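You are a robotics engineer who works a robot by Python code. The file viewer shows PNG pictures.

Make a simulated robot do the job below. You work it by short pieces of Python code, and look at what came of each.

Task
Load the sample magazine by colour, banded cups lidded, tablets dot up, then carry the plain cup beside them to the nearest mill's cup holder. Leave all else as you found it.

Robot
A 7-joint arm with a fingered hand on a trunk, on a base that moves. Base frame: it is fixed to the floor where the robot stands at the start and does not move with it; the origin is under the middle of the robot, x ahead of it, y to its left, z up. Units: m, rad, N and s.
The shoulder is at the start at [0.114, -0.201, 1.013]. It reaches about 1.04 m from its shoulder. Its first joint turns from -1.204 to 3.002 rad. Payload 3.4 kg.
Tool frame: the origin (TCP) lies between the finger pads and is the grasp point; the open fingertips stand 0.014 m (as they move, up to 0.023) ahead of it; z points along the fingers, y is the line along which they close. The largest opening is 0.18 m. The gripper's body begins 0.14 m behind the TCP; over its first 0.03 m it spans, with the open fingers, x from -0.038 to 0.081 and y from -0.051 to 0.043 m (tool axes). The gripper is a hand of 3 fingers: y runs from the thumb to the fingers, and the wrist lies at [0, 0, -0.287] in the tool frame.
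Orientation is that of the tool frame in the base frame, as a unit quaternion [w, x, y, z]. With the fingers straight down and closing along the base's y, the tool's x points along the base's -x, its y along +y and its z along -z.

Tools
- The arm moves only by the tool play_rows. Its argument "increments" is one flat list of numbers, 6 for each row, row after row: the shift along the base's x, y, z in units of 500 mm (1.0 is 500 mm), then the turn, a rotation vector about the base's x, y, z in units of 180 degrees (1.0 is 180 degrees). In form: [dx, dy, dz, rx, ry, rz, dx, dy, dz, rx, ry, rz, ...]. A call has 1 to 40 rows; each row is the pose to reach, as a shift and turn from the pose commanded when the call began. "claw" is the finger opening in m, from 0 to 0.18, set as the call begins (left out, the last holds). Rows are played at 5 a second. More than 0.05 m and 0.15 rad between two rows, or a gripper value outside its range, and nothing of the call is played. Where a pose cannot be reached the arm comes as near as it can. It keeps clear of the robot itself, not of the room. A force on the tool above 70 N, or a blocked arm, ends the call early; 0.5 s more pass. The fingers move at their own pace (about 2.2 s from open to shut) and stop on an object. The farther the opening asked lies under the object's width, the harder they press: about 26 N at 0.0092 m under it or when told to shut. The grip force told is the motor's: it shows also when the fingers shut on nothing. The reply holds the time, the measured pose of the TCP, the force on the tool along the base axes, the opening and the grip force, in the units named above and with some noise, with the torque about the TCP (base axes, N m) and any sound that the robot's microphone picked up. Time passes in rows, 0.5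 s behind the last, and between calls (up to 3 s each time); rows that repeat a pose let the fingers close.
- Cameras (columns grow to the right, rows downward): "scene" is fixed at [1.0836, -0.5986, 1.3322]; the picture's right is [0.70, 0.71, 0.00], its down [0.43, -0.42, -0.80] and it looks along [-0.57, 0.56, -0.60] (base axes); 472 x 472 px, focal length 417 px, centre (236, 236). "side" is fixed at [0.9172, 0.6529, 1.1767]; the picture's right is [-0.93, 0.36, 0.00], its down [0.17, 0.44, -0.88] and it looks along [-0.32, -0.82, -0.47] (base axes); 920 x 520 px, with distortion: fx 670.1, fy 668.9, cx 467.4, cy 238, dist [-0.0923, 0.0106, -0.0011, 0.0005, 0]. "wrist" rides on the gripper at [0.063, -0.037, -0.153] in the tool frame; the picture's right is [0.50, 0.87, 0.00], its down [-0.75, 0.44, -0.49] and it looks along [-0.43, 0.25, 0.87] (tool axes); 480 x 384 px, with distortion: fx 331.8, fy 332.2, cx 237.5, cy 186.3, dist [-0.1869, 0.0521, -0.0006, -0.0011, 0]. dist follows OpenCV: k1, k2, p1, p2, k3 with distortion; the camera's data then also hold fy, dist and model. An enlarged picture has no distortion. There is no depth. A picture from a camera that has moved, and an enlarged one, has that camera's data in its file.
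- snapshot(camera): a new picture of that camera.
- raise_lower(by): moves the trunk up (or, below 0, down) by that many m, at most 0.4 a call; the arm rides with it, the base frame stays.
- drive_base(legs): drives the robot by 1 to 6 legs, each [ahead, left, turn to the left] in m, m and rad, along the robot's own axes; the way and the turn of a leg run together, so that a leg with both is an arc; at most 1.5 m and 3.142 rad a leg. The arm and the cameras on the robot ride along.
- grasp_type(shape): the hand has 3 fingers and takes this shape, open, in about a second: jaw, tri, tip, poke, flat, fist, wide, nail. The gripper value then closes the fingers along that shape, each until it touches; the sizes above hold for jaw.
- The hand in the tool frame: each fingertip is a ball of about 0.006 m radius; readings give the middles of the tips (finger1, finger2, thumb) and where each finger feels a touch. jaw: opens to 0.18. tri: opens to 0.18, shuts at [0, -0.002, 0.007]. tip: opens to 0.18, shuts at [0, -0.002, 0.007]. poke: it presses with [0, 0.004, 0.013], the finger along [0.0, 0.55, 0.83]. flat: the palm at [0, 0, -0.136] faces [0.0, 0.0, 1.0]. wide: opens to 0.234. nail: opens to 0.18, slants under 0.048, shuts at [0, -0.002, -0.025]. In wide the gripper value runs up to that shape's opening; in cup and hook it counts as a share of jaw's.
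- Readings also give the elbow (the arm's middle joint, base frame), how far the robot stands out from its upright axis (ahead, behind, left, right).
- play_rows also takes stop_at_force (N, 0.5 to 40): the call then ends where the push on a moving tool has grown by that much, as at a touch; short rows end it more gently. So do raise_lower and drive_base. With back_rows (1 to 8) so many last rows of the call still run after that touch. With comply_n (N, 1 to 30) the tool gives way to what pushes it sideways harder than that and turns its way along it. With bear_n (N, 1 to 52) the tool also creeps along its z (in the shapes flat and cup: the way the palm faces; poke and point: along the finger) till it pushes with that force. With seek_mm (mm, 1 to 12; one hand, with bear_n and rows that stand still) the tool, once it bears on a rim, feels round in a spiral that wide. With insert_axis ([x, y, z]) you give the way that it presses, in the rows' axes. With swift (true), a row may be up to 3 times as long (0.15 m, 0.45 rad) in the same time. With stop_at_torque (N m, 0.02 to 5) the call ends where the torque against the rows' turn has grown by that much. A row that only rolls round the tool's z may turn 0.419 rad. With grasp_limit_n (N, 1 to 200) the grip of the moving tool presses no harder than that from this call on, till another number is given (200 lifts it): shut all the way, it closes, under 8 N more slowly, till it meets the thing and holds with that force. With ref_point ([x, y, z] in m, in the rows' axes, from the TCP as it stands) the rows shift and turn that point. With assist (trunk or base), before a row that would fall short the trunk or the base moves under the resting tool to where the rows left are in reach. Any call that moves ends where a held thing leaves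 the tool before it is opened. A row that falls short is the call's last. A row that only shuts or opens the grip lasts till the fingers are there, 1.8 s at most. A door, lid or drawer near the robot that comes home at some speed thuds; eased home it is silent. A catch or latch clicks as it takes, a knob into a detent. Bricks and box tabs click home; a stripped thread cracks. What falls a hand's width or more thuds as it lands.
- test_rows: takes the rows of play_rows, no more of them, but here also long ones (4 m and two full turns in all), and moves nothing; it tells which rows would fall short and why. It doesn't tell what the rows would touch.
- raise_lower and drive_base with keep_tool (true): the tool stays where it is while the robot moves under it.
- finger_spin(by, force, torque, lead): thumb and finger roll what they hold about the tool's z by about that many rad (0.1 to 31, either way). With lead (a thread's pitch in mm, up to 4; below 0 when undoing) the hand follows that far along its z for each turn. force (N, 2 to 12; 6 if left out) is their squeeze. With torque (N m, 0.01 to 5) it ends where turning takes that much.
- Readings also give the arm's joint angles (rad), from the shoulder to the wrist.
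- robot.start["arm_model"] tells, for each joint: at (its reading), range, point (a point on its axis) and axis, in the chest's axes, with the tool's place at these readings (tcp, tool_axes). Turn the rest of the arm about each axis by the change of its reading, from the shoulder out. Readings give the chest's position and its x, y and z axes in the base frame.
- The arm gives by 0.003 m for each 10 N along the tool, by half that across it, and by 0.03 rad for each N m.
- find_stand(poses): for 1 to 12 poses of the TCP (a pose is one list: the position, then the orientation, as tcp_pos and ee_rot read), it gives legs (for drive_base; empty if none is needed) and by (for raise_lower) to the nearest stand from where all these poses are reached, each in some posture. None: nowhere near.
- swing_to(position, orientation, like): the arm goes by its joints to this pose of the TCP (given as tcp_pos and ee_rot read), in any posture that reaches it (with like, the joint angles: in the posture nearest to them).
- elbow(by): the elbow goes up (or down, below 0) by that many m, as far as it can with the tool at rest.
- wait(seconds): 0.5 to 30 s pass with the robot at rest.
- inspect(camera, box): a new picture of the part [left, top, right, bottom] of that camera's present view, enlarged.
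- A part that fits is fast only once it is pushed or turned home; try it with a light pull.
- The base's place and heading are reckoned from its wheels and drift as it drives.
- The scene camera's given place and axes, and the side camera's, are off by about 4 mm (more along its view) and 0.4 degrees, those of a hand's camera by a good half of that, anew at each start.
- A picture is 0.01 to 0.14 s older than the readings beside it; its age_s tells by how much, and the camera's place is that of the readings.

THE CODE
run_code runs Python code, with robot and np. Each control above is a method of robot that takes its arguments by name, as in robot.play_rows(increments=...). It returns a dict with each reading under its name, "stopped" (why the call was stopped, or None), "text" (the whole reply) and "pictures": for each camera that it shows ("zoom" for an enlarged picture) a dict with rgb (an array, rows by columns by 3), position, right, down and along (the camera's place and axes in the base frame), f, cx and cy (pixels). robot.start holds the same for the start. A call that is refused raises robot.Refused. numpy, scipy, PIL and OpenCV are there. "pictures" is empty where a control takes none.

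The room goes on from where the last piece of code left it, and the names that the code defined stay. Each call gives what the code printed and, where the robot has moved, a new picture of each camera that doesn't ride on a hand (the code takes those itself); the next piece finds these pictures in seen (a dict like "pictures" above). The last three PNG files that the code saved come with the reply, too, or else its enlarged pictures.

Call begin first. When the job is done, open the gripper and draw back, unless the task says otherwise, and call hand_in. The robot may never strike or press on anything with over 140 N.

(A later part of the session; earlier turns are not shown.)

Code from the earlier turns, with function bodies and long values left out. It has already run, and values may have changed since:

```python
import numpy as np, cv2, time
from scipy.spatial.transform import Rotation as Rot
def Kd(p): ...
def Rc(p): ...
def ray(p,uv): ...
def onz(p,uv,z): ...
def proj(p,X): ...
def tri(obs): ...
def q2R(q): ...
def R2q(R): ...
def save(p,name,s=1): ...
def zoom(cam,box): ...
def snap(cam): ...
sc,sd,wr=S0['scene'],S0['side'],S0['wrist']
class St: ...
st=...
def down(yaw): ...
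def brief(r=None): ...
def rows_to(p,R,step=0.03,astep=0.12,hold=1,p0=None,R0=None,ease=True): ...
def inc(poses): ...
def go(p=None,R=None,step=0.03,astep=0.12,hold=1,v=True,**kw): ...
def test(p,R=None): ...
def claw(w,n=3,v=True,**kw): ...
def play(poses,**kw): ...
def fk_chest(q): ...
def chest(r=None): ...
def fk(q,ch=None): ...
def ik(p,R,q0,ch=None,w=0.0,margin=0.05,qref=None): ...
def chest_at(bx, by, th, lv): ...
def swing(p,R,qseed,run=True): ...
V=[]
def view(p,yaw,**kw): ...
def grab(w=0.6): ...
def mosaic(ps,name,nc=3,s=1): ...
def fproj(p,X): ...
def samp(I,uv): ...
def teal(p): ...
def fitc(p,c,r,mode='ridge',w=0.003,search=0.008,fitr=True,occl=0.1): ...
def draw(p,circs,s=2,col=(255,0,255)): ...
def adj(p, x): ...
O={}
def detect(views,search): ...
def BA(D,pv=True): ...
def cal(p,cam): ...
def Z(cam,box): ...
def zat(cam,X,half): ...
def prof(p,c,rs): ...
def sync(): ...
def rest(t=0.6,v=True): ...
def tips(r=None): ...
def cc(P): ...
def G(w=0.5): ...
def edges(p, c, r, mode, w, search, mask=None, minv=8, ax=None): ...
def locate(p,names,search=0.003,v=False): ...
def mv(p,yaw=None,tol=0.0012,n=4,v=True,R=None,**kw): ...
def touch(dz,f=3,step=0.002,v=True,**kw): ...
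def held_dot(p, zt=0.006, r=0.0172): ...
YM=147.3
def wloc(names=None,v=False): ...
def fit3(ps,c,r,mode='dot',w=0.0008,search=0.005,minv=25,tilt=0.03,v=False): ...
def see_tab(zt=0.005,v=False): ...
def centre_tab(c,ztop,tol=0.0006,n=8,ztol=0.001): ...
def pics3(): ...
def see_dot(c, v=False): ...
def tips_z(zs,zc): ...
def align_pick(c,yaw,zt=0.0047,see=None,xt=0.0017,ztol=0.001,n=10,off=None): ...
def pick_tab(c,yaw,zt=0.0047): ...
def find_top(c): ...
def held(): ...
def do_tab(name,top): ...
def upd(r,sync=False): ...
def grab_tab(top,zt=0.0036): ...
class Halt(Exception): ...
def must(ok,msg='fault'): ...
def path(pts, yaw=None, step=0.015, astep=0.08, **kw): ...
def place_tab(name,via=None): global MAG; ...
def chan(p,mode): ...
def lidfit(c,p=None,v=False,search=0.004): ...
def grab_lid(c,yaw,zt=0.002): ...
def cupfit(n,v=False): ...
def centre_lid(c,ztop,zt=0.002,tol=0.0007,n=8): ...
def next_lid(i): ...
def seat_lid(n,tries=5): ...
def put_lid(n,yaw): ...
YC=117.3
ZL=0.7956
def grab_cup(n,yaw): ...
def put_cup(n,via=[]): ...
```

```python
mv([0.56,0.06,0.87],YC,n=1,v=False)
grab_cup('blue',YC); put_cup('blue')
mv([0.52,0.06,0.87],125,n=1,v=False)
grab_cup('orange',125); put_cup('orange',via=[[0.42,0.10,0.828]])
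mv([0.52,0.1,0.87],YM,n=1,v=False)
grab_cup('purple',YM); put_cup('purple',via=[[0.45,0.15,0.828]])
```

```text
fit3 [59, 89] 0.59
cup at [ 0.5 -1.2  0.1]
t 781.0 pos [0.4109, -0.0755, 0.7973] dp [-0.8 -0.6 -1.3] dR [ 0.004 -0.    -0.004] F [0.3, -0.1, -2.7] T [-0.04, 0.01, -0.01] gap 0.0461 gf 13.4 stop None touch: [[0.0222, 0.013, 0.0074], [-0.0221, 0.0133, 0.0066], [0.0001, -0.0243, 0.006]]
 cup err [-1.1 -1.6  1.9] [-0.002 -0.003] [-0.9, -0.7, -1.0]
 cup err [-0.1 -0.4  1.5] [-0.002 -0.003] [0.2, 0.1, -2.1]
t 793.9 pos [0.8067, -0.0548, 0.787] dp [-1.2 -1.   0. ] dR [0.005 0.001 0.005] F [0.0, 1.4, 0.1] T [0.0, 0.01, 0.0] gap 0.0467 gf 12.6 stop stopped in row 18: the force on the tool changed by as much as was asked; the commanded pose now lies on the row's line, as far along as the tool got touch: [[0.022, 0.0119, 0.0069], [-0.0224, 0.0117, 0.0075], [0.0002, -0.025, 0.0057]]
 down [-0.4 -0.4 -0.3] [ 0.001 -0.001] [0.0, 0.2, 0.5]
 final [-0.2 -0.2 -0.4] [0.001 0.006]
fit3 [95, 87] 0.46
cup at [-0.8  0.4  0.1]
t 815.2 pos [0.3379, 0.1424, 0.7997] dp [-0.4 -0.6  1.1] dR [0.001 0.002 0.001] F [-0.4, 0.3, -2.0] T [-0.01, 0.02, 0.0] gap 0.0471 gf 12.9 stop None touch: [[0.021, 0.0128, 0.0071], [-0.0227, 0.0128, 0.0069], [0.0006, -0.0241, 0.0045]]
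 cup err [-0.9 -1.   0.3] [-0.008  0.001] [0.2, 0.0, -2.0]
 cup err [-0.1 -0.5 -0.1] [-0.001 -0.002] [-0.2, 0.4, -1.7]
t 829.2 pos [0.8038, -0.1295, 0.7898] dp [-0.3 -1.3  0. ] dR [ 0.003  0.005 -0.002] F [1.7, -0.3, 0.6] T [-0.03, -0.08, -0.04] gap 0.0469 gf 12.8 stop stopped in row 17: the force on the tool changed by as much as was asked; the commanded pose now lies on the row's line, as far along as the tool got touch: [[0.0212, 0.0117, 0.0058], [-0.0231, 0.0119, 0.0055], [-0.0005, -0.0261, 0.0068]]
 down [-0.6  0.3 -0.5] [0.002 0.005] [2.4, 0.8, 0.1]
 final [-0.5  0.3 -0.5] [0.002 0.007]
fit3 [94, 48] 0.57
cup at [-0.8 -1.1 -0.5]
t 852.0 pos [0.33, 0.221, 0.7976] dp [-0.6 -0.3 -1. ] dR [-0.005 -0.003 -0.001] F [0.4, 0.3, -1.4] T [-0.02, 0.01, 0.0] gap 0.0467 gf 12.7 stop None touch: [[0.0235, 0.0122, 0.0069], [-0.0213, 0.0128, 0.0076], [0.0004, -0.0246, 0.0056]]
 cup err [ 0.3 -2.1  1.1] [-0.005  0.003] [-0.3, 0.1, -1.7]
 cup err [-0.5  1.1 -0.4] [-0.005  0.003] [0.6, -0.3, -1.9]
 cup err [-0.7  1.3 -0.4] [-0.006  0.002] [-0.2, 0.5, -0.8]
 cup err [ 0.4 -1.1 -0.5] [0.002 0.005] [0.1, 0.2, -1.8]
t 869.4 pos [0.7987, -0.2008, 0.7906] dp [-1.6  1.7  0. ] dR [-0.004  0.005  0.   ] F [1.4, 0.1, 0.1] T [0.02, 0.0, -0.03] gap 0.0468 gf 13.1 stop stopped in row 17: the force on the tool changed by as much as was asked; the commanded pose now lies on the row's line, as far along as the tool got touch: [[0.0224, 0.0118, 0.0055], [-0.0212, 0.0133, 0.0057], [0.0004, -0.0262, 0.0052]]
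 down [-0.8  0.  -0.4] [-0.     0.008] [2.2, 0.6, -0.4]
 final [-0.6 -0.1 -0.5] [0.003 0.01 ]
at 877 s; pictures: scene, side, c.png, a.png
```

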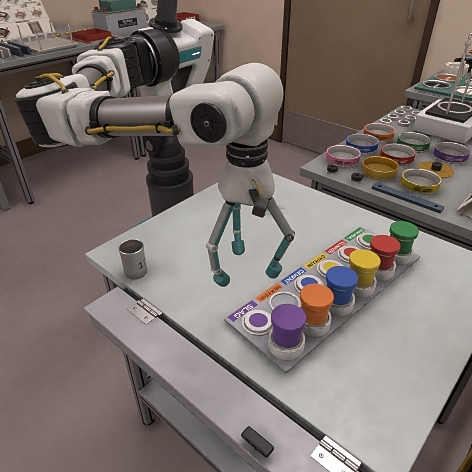

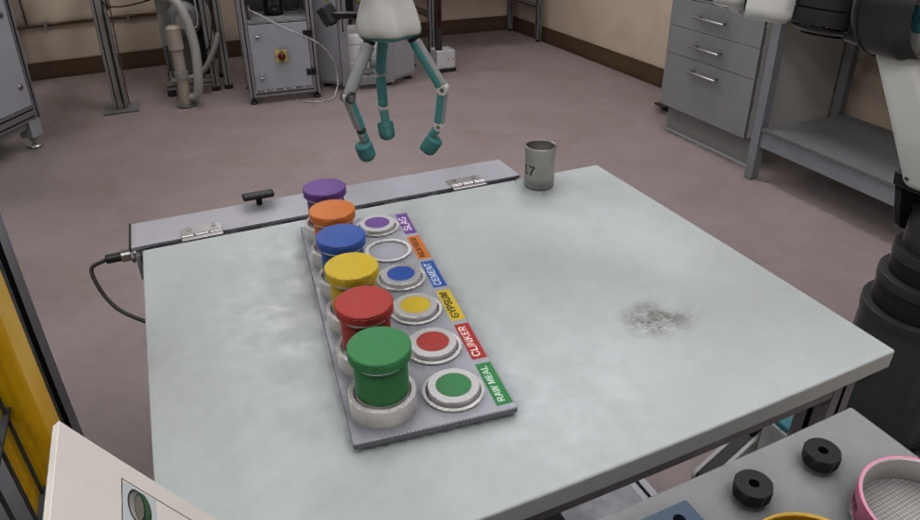

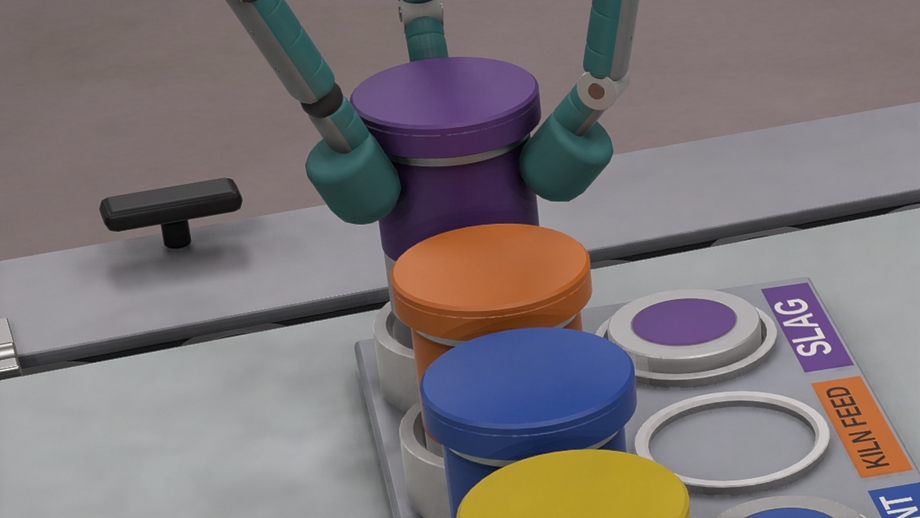

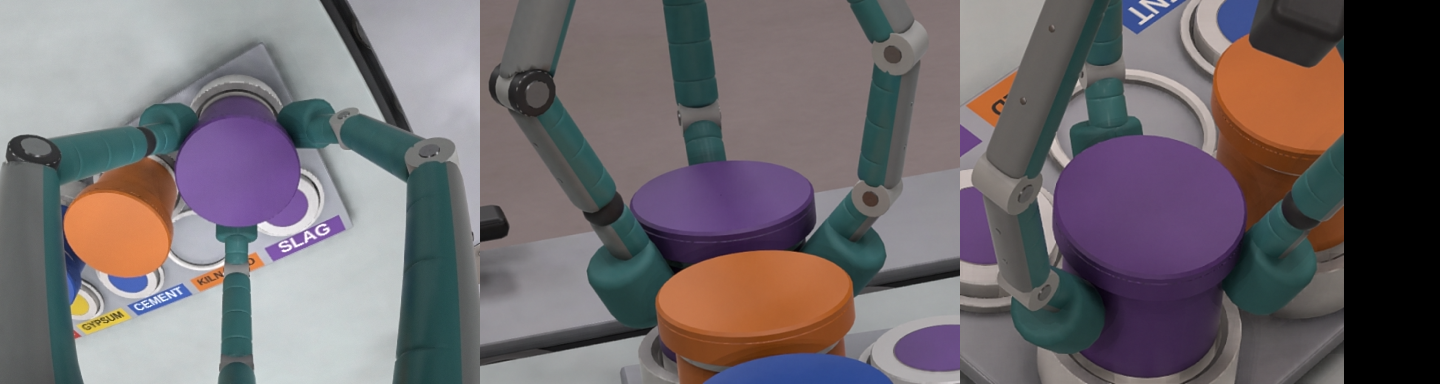

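```python
lib13 = r'''
_p=cal(V[0],'wrist'); CT=V[0]['tR'].inv().apply(_p['position']-V[0]['tp']); CR=V[0]['tR'].inv().as_matrix()@Rc(_p)
def campose(pos,tgt,roll=0):
    a=np.array(tgt,float)-pos; a/=np.linalg.norm(a); rt=np.cross(a,[0,0,1.]); rt/=np.linalg.norm(rt); dn=np.cross(a,rt)
    M=np.c_[rt,dn,a]@Rot.from_euler('z',roll,degrees=True).as_matrix()
    R=Rot.from_matrix(M@CR.T); return np.array(pos)-R.apply(CT),R
def base(): return np.array(st.r['robot x, y, heading'])
def drive(legs,**kw):
    r=robot.drive_base(legs=[[float(a) for a in l] for l in legs],**kw); upd(r,True); st.Rg=st.R
    print('base',r['robot x, y, heading'],'tcp',r['tcp_pos'],r['stopped'],[l for l in r['text'].split('\n') if 'bump' in l or 'short' in l]); return r
def drive_to(x,y,th,**kw):
    b=base(); d=Rot.from_euler('z',-b[2]).apply([x-b[0],y-b[1],0]); legs=[]
    n=int(np.ceil(np.linalg.norm(d)/1.45))
    if np.linalg.norm(d)>0.001: legs+=[[d[0]/n,d[1]/n,0]]*n
    dt=(th-b[2]+np.pi)%(2*np.pi)-np.pi
    if abs(dt)>0.002: legs.append([0,0,dt])
    return drive(legs,**kw)
def trunk(by,**kw):
    r=robot.raise_lower(by=float(by),**kw); upd(r,True); st.Rg=st.R
    print('trunk',r['trunk travel left (down, up)'],r['chest position'],r['chest axes'][0],'tcp',r['tcp_pos'],r['stopped'],r['short']); return r
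def upright(p):
    # rotate a wrist picture so that the world's up is up
    u=Rc(p).T@np.array([0,0,1.]); ang=np.degrees(np.arctan2(u[0],-u[1])); k=int(round(ang/90))%4
    return np.ascontiguousarray(np.rot90(p['rgb'],k))
'''
open('lib13.py','w').write(lib13); exec(lib13)
mv([0.56,-0.08,0.90],90,n=1,v=False,claw=0.18)
print(st.r['joint angles'],st.r['chest position'],st.r['trunk travel left (down, up)'])
B_WORK=base().copy(); print(B_WORK)
drive([[-0.6,0.0,0.0]])
drive_to(-0.62,0.45,0.0)
save(G(),'w.png',1.5)
```

```text
[1.974, 1.061, -1.412, 1.772, -1.443, 1.838, 0.815] [0.0751, 0.1515, 1.058] [-0.165, 0.377]
[-0.0025  0.1522  0.08  ]
base [-0.6021, 0.1053, 0.071] tcp [-0.0425, -0.1297, 0.8994] None []
base [-0.6217, 0.4288, 0.014] tcp [-0.0739, 0.1652, 0.9019] None []
at 887 s; pictures: scene, side, w.png
```

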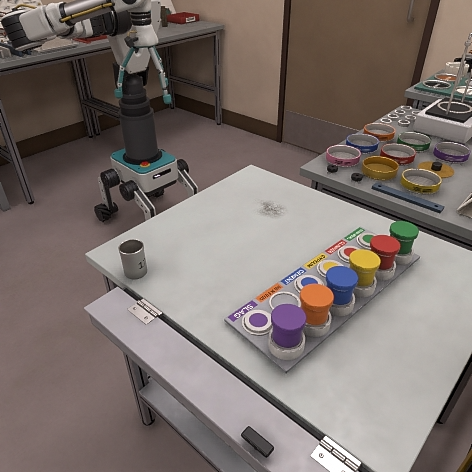

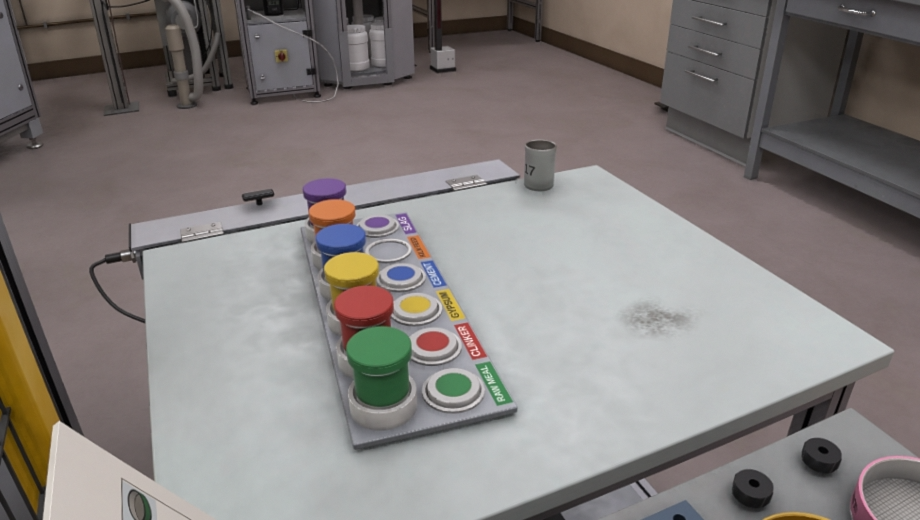

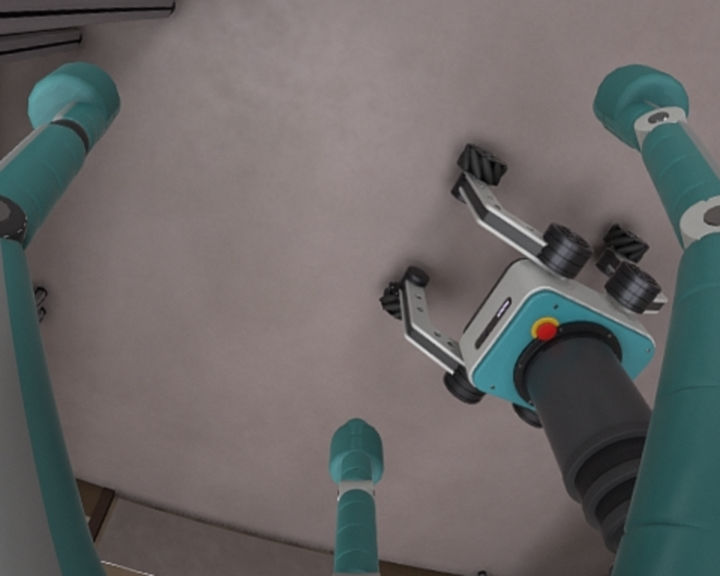

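```python
TR=[]
for i in range(3):
    r=trunk(-0.08,keep_tool=True); TR.append((r['trunk travel left (down, up)'],r['chest position'],r['chest axes'],r['robot x, y, heading'],r['stands out']))
    if r['trunk travel left (down, up)'][0]>-0.002: break
print(st.r['joint angles'],st.r['stands out'])
for roll in (180,90,-90):
    p,R=campose([-0.12,0.33,0.6],[0.73,0.33,0.25],roll); print(roll,p,(R*st.R.inv()).magnitude(),test(p,R))
```

```text
trunk [-0.085, 0.457] [-0.4961, 0.4244, 0.9805] [0.9196, 0.0129, -0.3928] tcp [-0.0745, 0.163, 0.9014] None False
trunk [-0.005, 0.537] [-0.4484, 0.4264, 0.8961] [0.832, 0.0127, -0.5547] tcp [-0.0755, 0.1625, 0.9002] None False
trunk [0.0, 0.542] [-0.4481, 0.4263, 0.8959] [0.8316, 0.0128, -0.5552] tcp [-0.0751, 0.1621, 0.8997] None True
[2.875, 1.061, -1.658, 1.777, -1.093, 2.016, 0.89] [0.647, 0.27, 0.256, 0.601]
180 [0.0332 0.3303 0.5259] 2.0944165896680103 every row is in reach
fingertips at the last pose, as now bent (base frame): [[0.001, 0.414, 0.491], [0.114, 0.331, 0.58], [0.001, 0.248, 0.491]]
90 [0.037  0.3198 0.535 ] 1.4418422398170012 would fall short: row 1 (row 1: joint 6, 7 at its end (1 is at the shoulder); short by 0.005 m and 0.017 rad; another posture of the arm reaches the last pose; with assist the robot looks for a place from which the rows are in reach)
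fingertips at the last pose, as now bent (base frame): [[-0.01, 0.276, 0.465], [0.087, 0.401, 0.515], [0.053, 0.275, 0.618]]
-90 [0.0372 0.3402 0.5356] 3.05335520121838 would fall short: row 1 (row 1: joint 1, 4 at its end (1 is at the shoulder); short by 0.206 m and 1.501 rad; another posture of the arm reaches the last pose; with assist the robot looks for a place from which the rows are in reach)
fingertips at the last pose, as now bent (base frame): [[0.053, 0.386, 0.619], [0.087, 0.261, 0.515], [-0.01, 0.386, 0.466]]
at 891 s; pictures: scene, side
```

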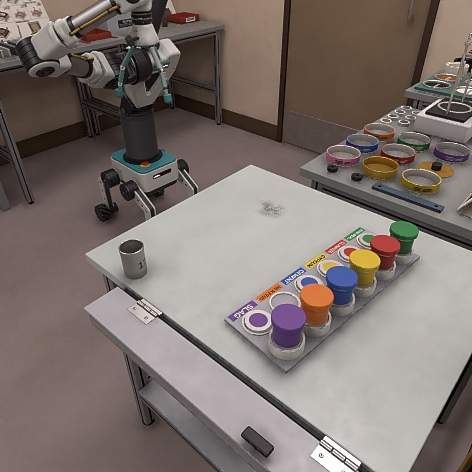

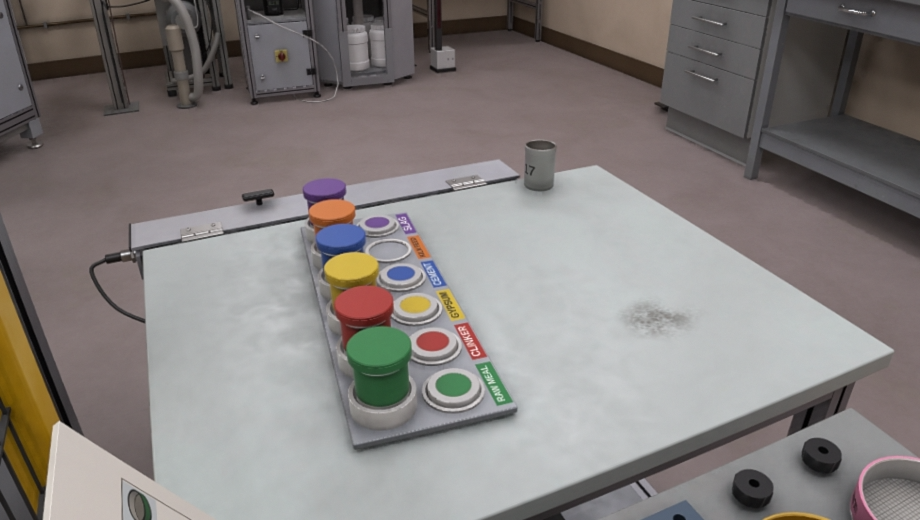

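```python
U=[]
def look(pos,tgt,roll=180,store=None,**kw):
    p,R=campose(np.array(pos,float),tgt,roll); t=test(p,R)
    if not t.startswith('every'): print('skip',t[:200]); return None
    mv(p,R=R,n=1,v=False,**kw); q=G(); print(np.round(st.r['joint angles'],2),st.r['elbow'])
    (U if store is None else store).append(q); return q
look([-0.12,0.33,0.6],[0.73,0.33,0.3])
look([-0.14,0.33,0.42],[0.73,0.33,0.2])
look([-0.14,0.58,0.50],[0.6,0.33,0.3])
look([-0.14,0.08,0.50],[0.6,0.36,0.3])
mosaic([upright(p) for p in U],'a.png',2,2)
```

```text
[ 1.07  0.65 -0.66  2.38 -2.82  1.76  3.01] [-0.2637, 0.0179, 0.6102]
skip would fall short: row 1 (row 1: joint 5, 7 at its end (1 is at the shoulder); short by 0.136 m and 0.087 rad; another posture of the arm reaches the last pose; with assist the robot looks for a place 
skip would fall short: row 1 (row 1: joint 5, 7 at its end (1 is at the shoulder); short by 0.206 m and 0.314 rad; another posture of the arm reaches the last pose; with assist the robot looks for a place 
[ 0.09  1.21  0.06  2.12 -2.3   0.57  2.38] [-0.4652, -0.1319, 0.749]
at 901 s; pictures: scene, side, a.png
```

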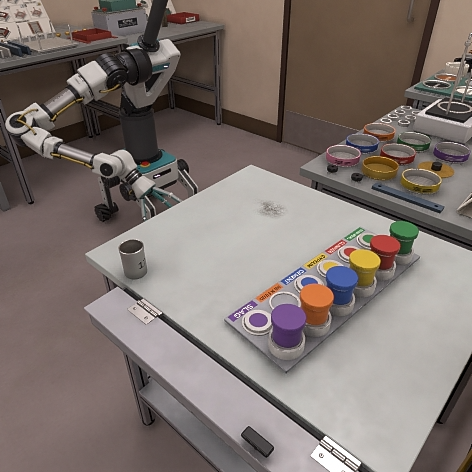

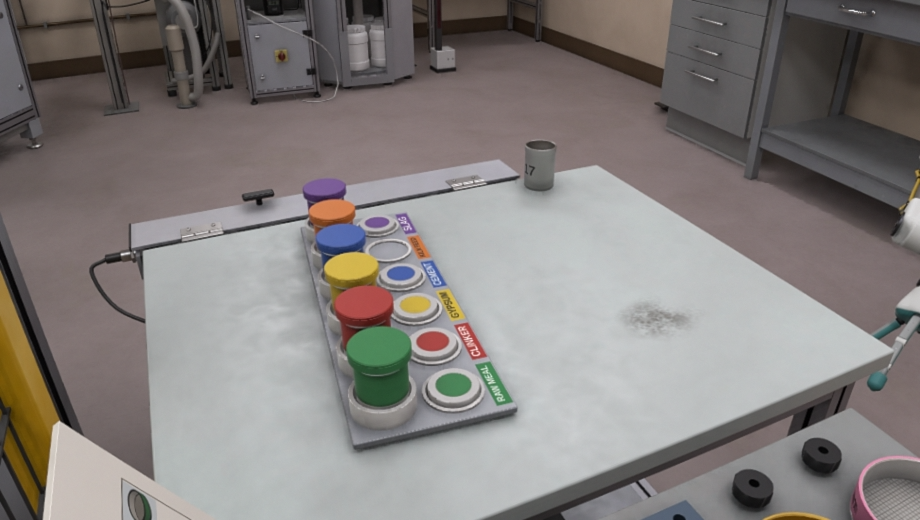

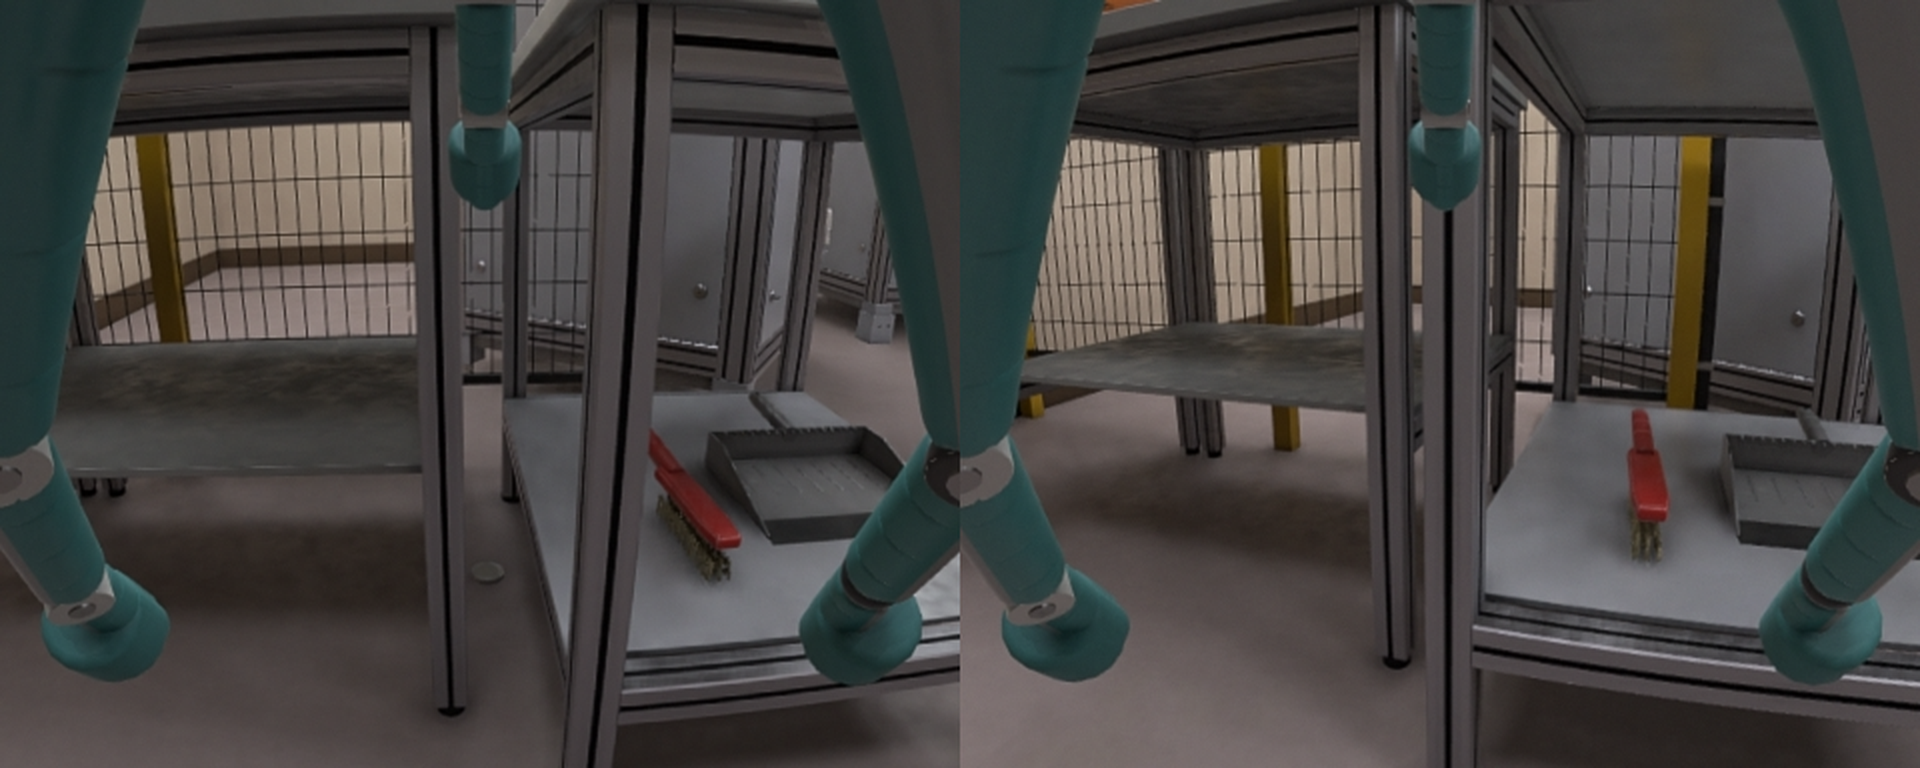

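```python
for p in U: p['base']=base()
def look2(pos,tgt,roll=150):
    q=look(pos,tgt,roll)
    if q is not None: q['base']=base()
look2([-0.10,0.10,0.35],[0.6,0.36,0.2],150)
drive_to(-0.55,0.72,0.0)
look2([-0.05,0.36,0.35],[0.73,0.33,0.2],150)
look2([-0.05,0.36,0.62],[0.73,0.33,0.45],150)
drive_to(-0.50,1.02,0.0)
look2([0.0,0.68,0.60],[0.55,0.33,0.40],150)
look2([0.0,0.68,0.36],[0.6,0.33,0.15],150)
mosaic([upright(p) for p in U[2:]],'a.png',3,1.3)
```

```text
[ 0.25  0.55 -0.04  1.86 -2.86  0.53  1.71] [-0.5128, 0.0317, 0.5631]
base [-0.5487, 0.7217, 0.005] tcp [0.1211, 0.4433, 0.3101] None []
[ 0.31 -0.11  0.5   1.84 -2.86  0.6   1.15] [-0.4475, 0.5452, 0.5059]
skip would fall short: row 1 (row 1: joint 2, 5 at its end (1 is at the shoulder); short by 0.112 m and 0.017 rad; another posture of the arm reaches the last pose; with assist the robot looks for a place 
base [-0.5064, 1.0146, -0.0] tcp [0.1603, 0.6374, 0.3064] None []
skip would fall short: row 1 (row 1: joint 2, 5 at its end (1 is at the shoulder); short by 0.194 m and 0.436 rad; another posture of the arm reaches the last pose; with assist the robot looks for a place 
skip would fall short: row 1 (row 1: joint 2, 5 at its end (1 is at the shoulder); short by 0.034 m and 0.367 rad; another posture of the arm reaches the last pose; with assist the robot looks for a place
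at 911 s; pictures: scene, side, a.png
```

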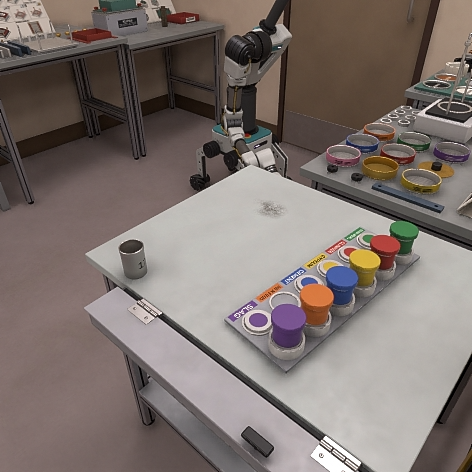

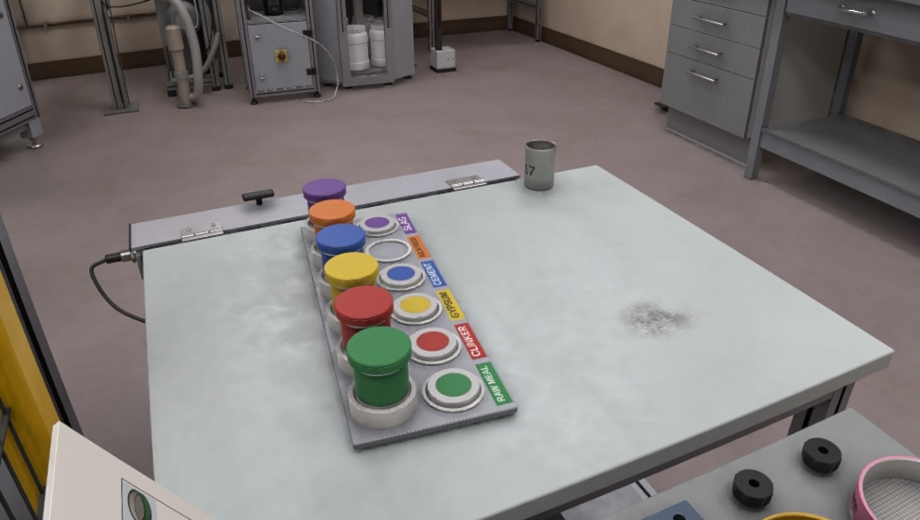

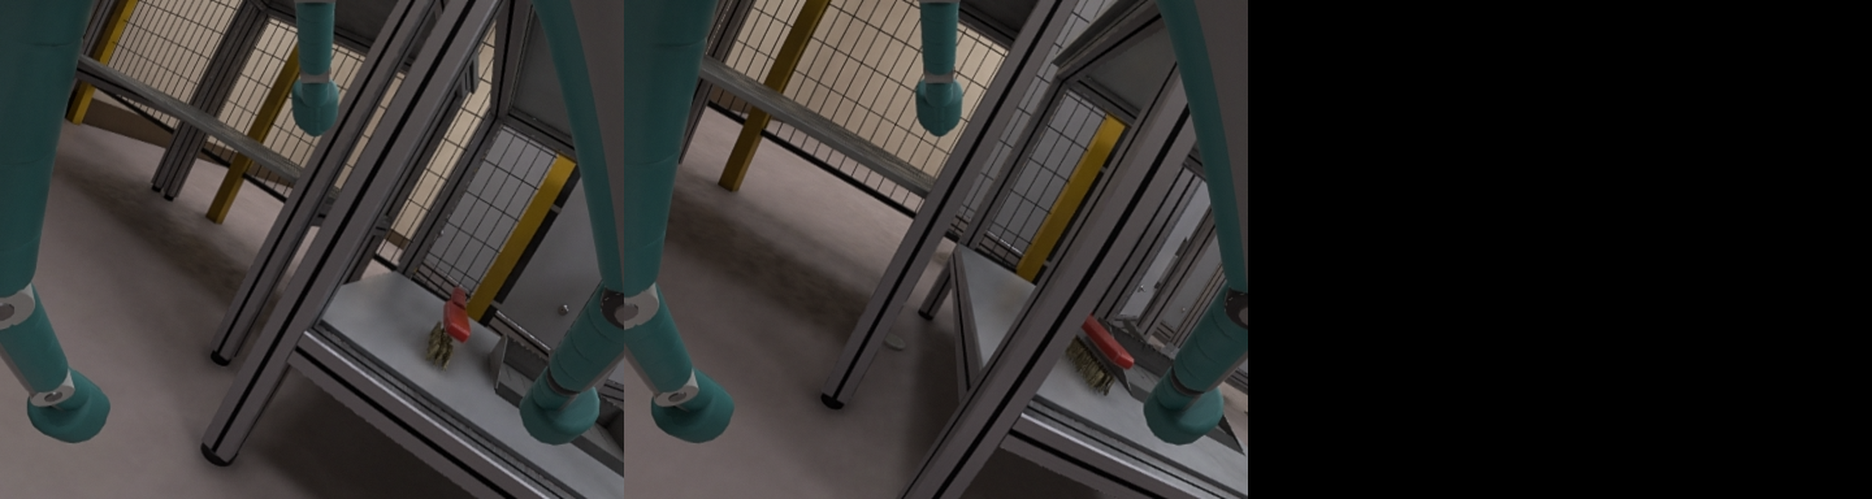

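```python
def looka(pos,tgt,store=None,rolls=range(-180,180,20),**kw):
    c=[]
    for roll in rolls:
        p,R=campose(np.array(pos,float),tgt,roll); c.append(((R*st.R.inv()).magnitude(),roll,p,R))
    for m,roll,p,R in sorted(c,key=lambda a:a[0])[:8]:
        if test(p,R).startswith('every'):
            mv(p,R=R,n=1,v=False,**kw); q=G(); q['base']=base(); print(roll,np.round(st.r['joint angles'],2),st.r['elbow'],st.r['tcp_pos'])
            (U if store is None else store).append(q); return q
    print('no view')
def level(p,s=1.0,size=None):
    # undistorted picture with the world's up upward; returns a camera dict
    a=Rc(p)[:,2]; rt=np.cross(a,[0,0,1.]); rt/=np.linalg.norm(rt); dn=np.cross(a,rt)
    H,Wd=p['rgb'].shape[:2]; n=size or int(max(H,Wd)*s*1.1); f=p['f']*s
    u,v=np.meshgrid(np.arange(n)+0.5-n/2,np.arange(n)+0.5-n/2); X=p['position']+a+u[...,None]/f*rt+v[...,None]/f*dn
    m=fproj(p,X).astype(np.float32)-0.5
    im=cv2.remap(p['rgb'],m[...,0],m[...,1],cv2.INTER_CUBIC)
    return dict(rgb=im,position=p['position'],right=rt,down=dn,along=a,f=f,cx=n/2,cy=n/2)
def gam(im,g=0.7): return (255*(im/255.)**g).astype(np.uint8)
looka([0.0,0.64,0.36],[0.6,0.33,0.15])
looka([0.0,0.64,0.58],[0.55,0.33,0.42])
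looka([0.03,0.85,0.50],[0.6,0.33,0.3])
mosaic([gam(level(p,1.7)['rgb']) for p in U[4:]],'a.png',2)
```

```text
-160 [ 0.52 -0.19  0.88  1.77 -2.65  0.97  1.74] [-0.3275, 0.8626, 0.5026] [0.1417, 0.5704, 0.3005]
-160 [ 0.64 -0.06  0.87  2.27 -2.77  1.52  2.06] [-0.2835, 0.814, 0.4991] [0.1418, 0.5641, 0.5282]
no view
at 918 s; pictures: scene, side, a.png
```

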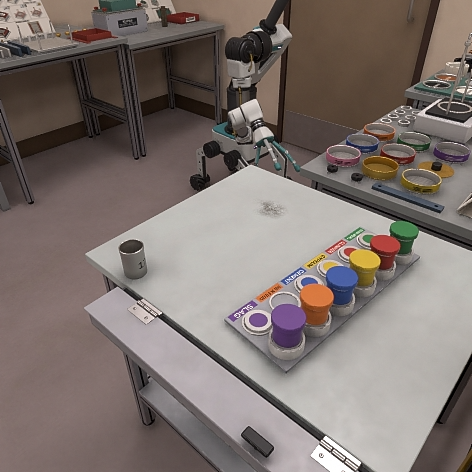

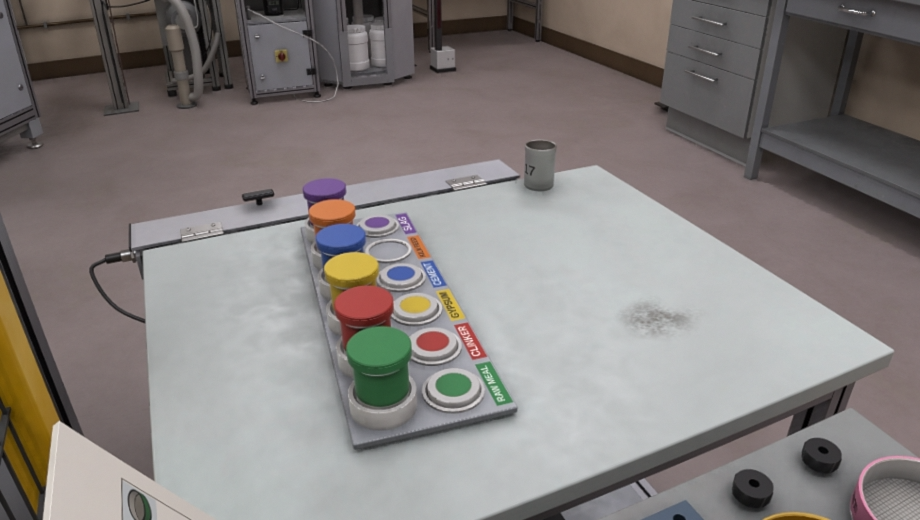

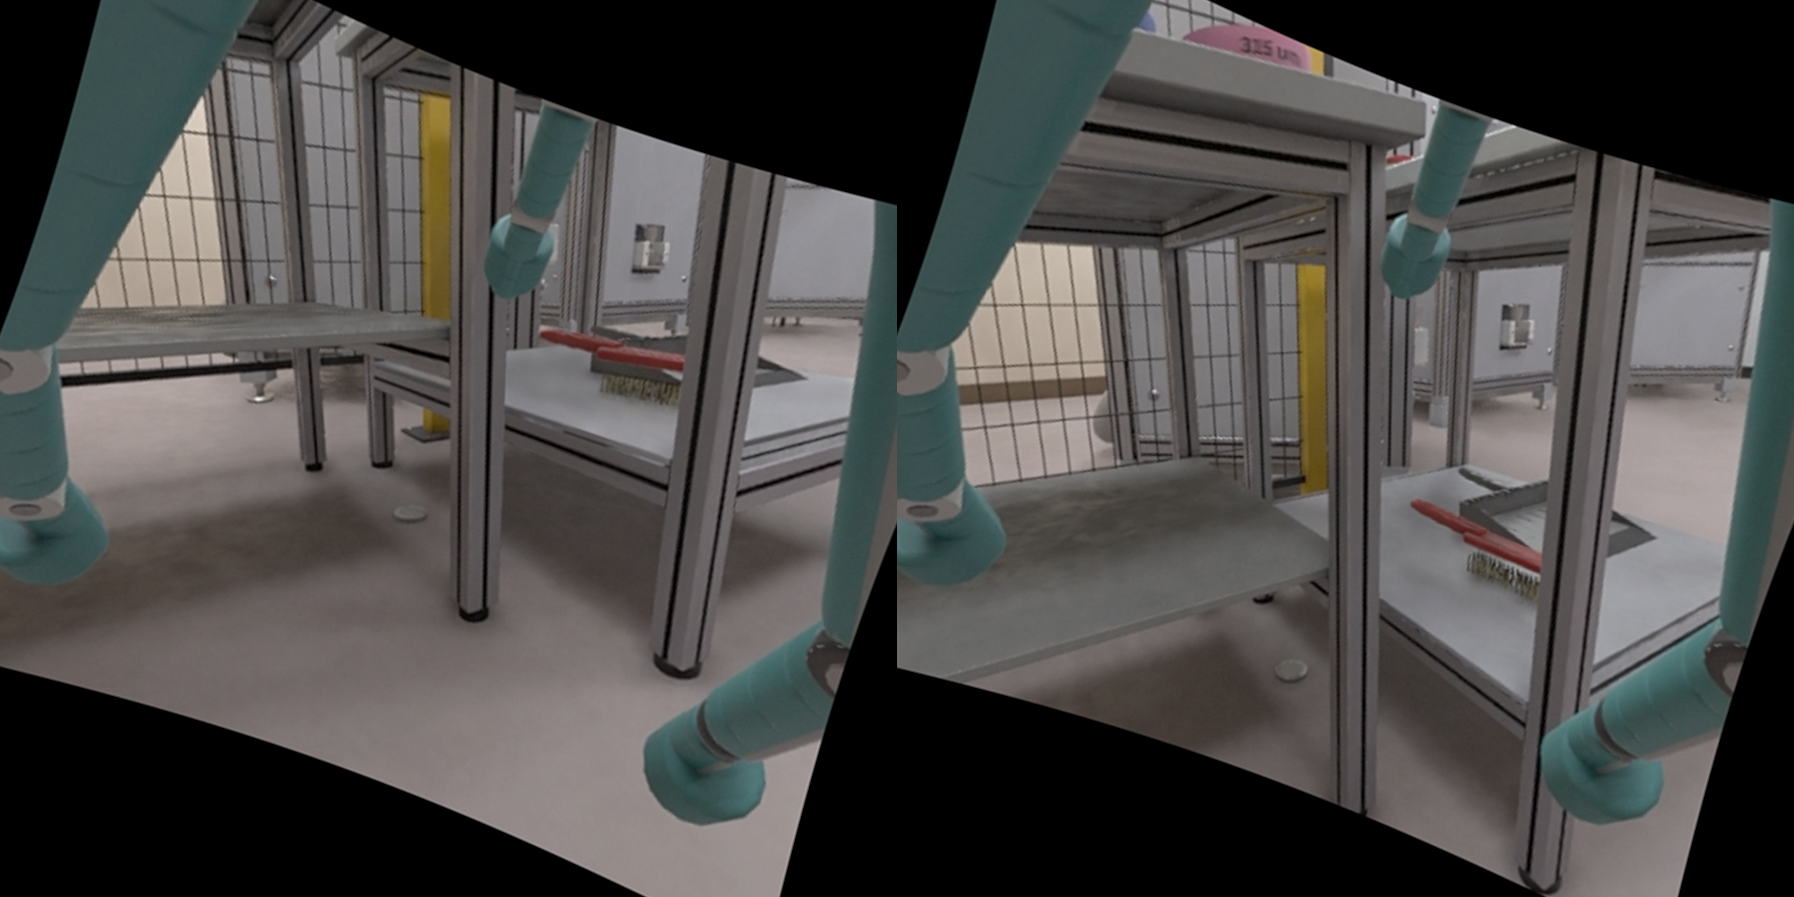

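```python
L=[level(p,1.7) for p in U]
mosaic([gam(l['rgb']) for l in L[0:2]],'a.png',2); mosaic([gam(l['rgb']) for l in L[2:4]],'b.png',2)
print(L[0]['rgb'].shape)
print('tab',onz(L[4],(410,512),0.0085),onz(L[5],(1291-897,668),0.0085))
print('feet',onz(L[4],(474,614),0),onz(L[4],(678,666),0),onz(L[4],(382,463),0),onz(L[4],(314,467),0))
print('sieve top corner',onz(cal(sd,'side'),(852,408),0.72),tri([(cal(sd,'side'),(852,408)),(cal(sc,'scene'),(299.5,168))]))
print('my top corner',tri([(cal(sd,'side'),(893,351)),(cal(sc,'scene'),(250,164))]))
```

```text
(897, 897, 3)
tab [0.7386 0.3253 0.0085] [0.7415 0.3237 0.0085]
feet [0.4684 0.3658 0.    ] [0.3038 0.2344 0.    ] [1.0017 0.2716 0.    ] [1.0395 0.3975 0.    ]
sieve top corner [0.3826 0.33   0.72  ] (array([0.4042, 0.3426, 0.7378]), array([0.0006, 0.0006]))
my top corner (array([0.2586, 0.279 , 0.72  ]), array([0.002, 0.002]))
at 918 s; pictures: a.png, b.png
```

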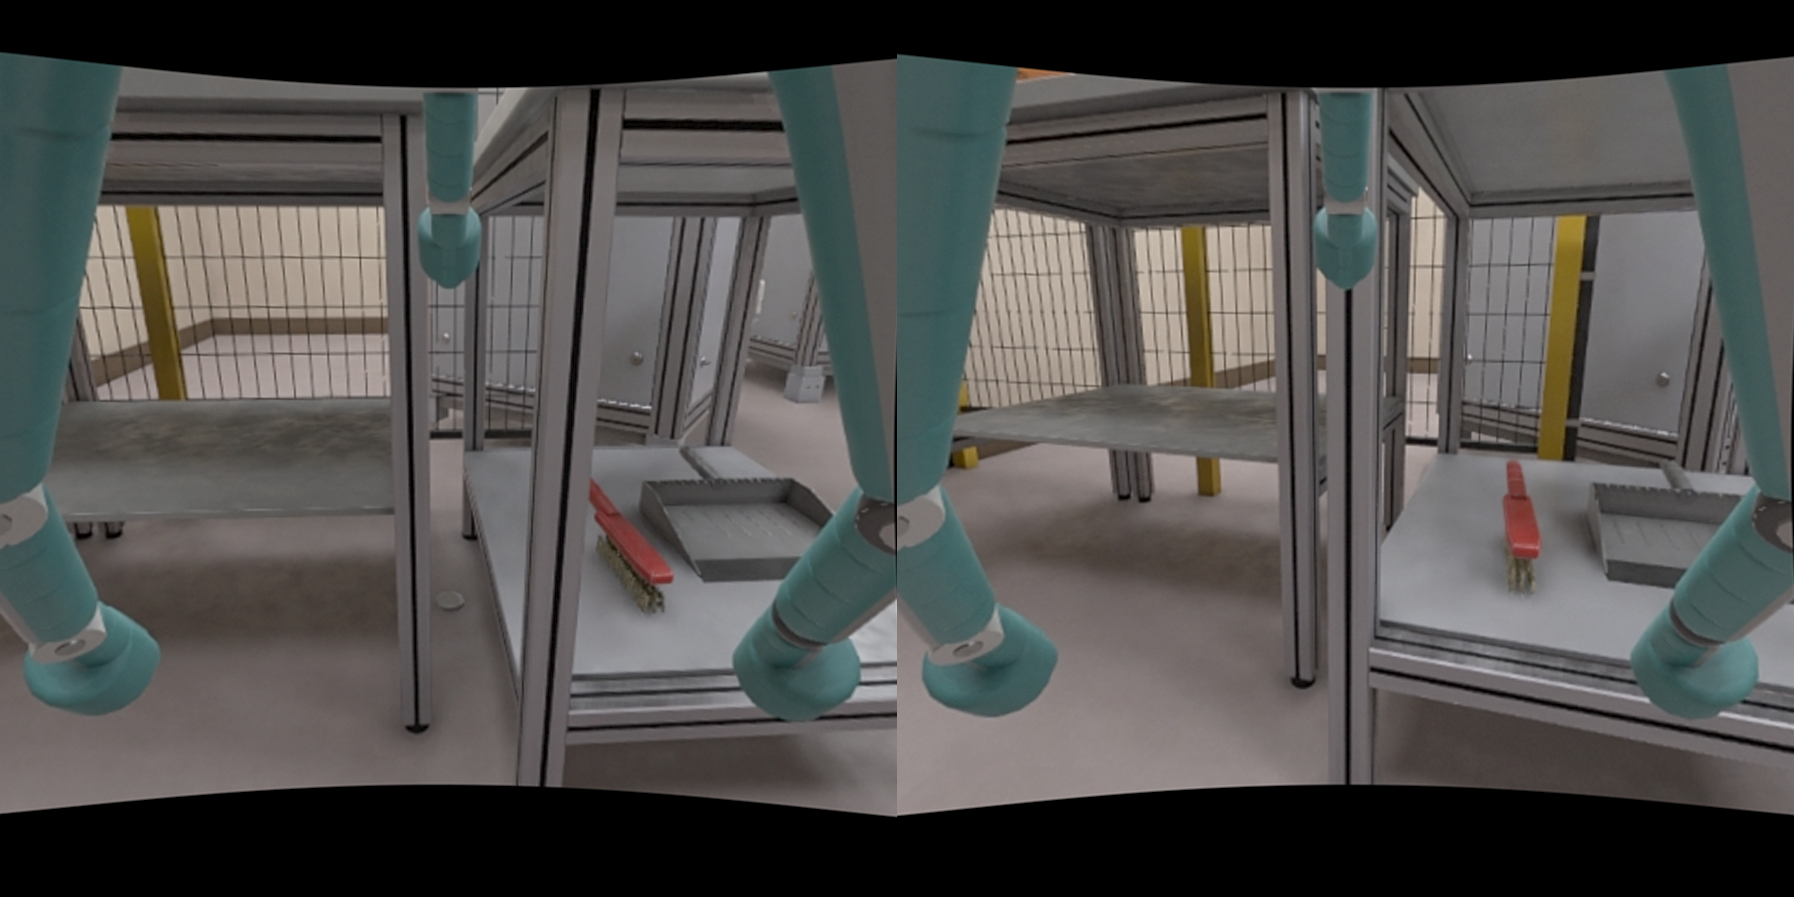

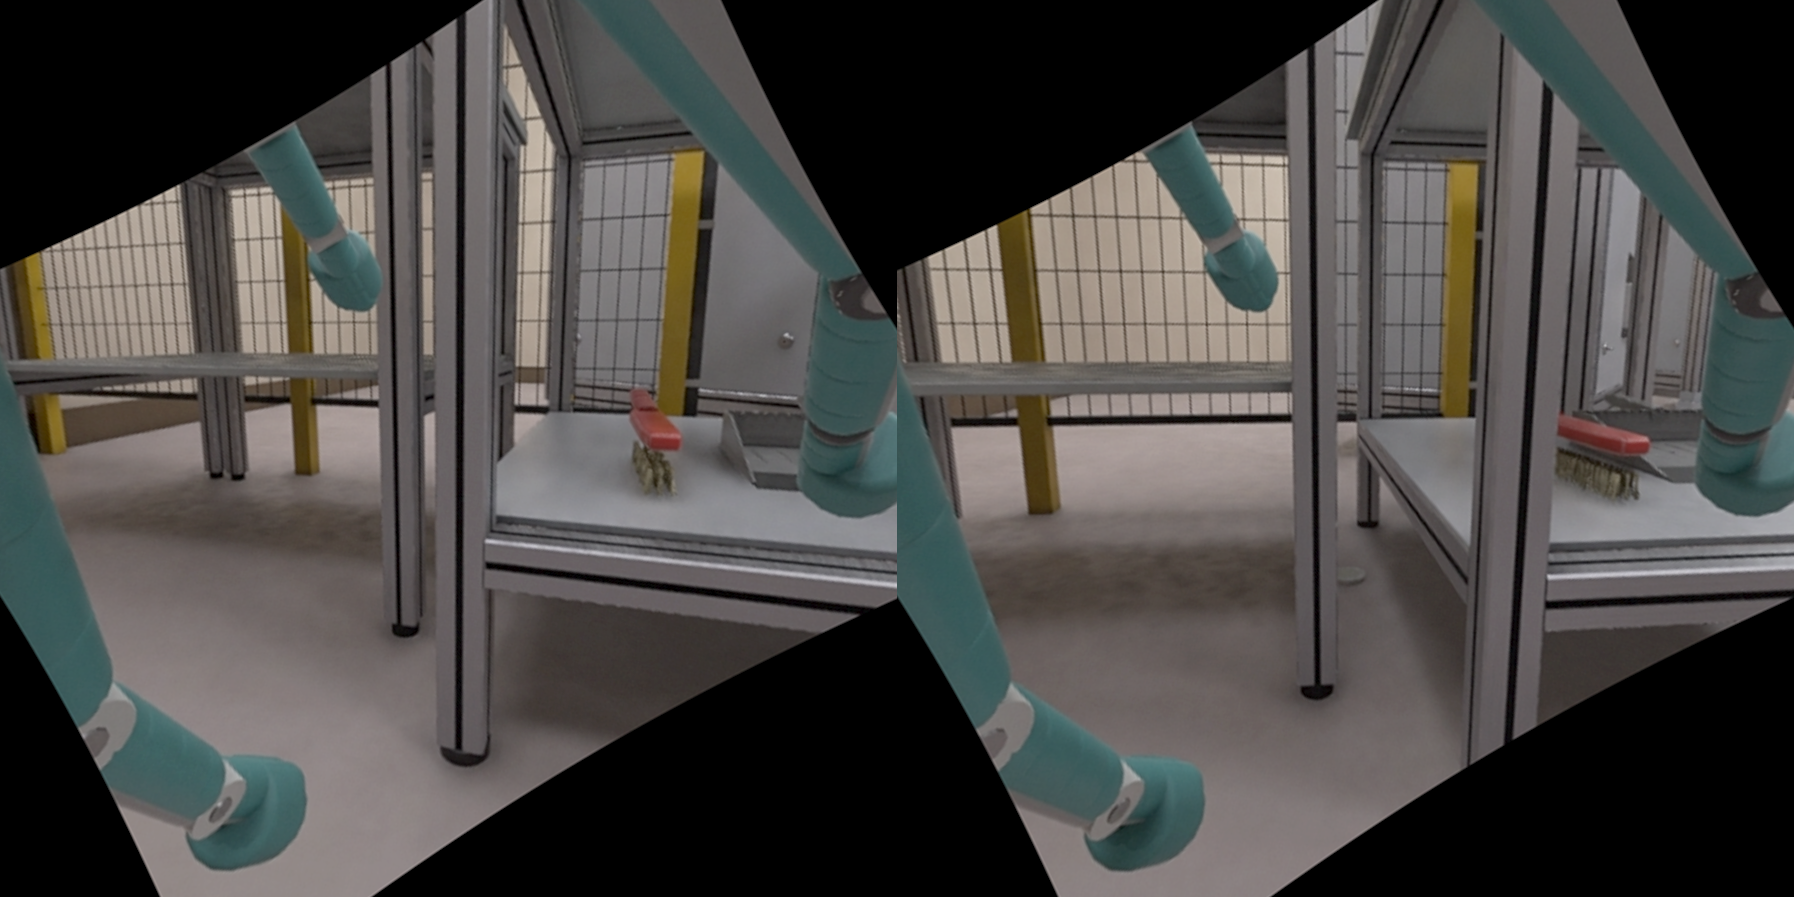

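```python
drive([[-0.12,-0.25,0]])
b=base(); print(st.r['joint angles'])
p=np.array([b[0]+0.55,b[1]-0.3,0.62]); print(test(p,down(60)))
mv(p,60,n=1); print(st.r['joint angles'])
trunk(0.25)
mv([b[0]+0.5,b[1]-0.25,0.95],60,n=1); print(st.r['joint angles'],st.r['stands out'])
```

```text
base [-0.6277, 0.756, 0.006] tcp [0.0236, 0.3034, 0.5259] None []
[0.639, -0.059, 0.869, 2.272, -2.772, 1.517, 2.063]
every row is in reach
fingertips at the last pose, as now bent (base frame): [[-0.162, 0.412, 0.613], [-0.079, 0.556, 0.613], [0.004, 0.412, 0.613]]
t 926.0 pos [-0.079, 0.4581, 0.6195] dp [-1.3  2.1 -0.5] dR [0.006 0.001 0.003] F [0.0, 0.0, 0.3] T [0.03, 0.02, 0.0] gap 0.18 gf 0.1 stop None
[1.391, 1.169, -0.571, 2.084, -1.689, 1.936, 1.269]
trunk [-0.249, 0.293] [-0.5827, 0.7507, 1.1416] [0.9915, 0.0007, -0.13] tcp [-0.0786, 0.4585, 0.8698] None False
t 932.1 pos [-0.1287, 0.5064, 0.9495] dp [-1.   0.4 -0.5] dR [ 0.004 -0.002  0.004] F [-0.4, -0.6, 0.0] T [0.01, 0.01, 0.02] gap 0.18 gf 0.1 stop None
[1.6, 1.025, -1.182, 1.836, -1.541, 1.876, 1.326] [0.599, 0.278, 0.262, 0.601]
at 932 s; pictures: scene, side
```

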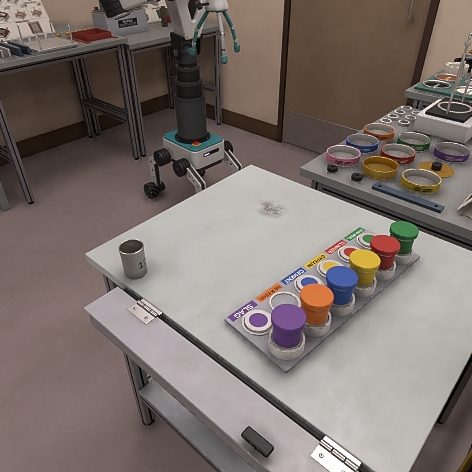

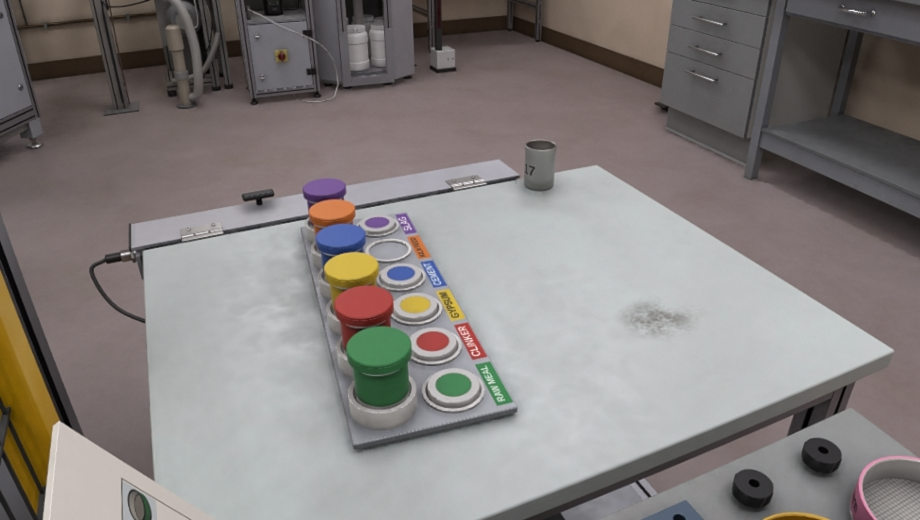

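```python
drive_to(-0.45,0.45,0.0); trunk(0.15)
b=base(); PAN=[]
q=looka([b[0]+0.42,b[1]-0.15,1.25],[b[0]+2.42,b[1]-0.15,0.75],store=PAN,rolls=[180,160,-160,140,-140]); print(st.r['stands out'])
for i in range(1,7):
    drive([[0,0,2*np.pi/7]]); p=G(); p['base']=base(); PAN.append(p)
mosaic([gam(level(p,1.25,620)['rgb'][60:-60],0.8) for p in PAN],'a.png',3)
```

```text
base [-0.4519, 0.4476, -0.024] tcp [0.0402, 0.1855, 0.9511] None []
trunk [-0.399, 0.143] [-0.4432, 0.4393, 1.2936] [0.9996, -0.0218, -0.0176] tcp [0.041, 0.1845, 1.1002] None False
140 [ 1.63  0.64 -1.24  2.12 -2.36  1.99  2.74] [-0.1081, 0.0332, 1.3194] [0.1336, 0.29, 1.2032]
[0.664, 0.277, 0.268, 0.488]
base [-0.4506, 0.4462, 0.849] tcp [0.0439, 0.7911, 1.2027] None []
base [-0.4482, 0.4444, 1.701] tcp [-0.3887, 1.0478, 1.2028] None []
base [-0.4471, 0.4493, 2.596] tcp [-0.8776, 0.8731, 1.2014] None []
base [-0.4514, 0.4431, -2.842] tcp [-1.0534, 0.4055, 1.2022] None []
base [-0.4486, 0.4451, -1.968] tcp [-0.809, -0.0408, 1.2025] None []
base [-0.4488, 0.443, -1.088] tcp [-0.3039, -0.1406, 1.2028] None []
at 962 s; pictures: scene, side, a.png
```

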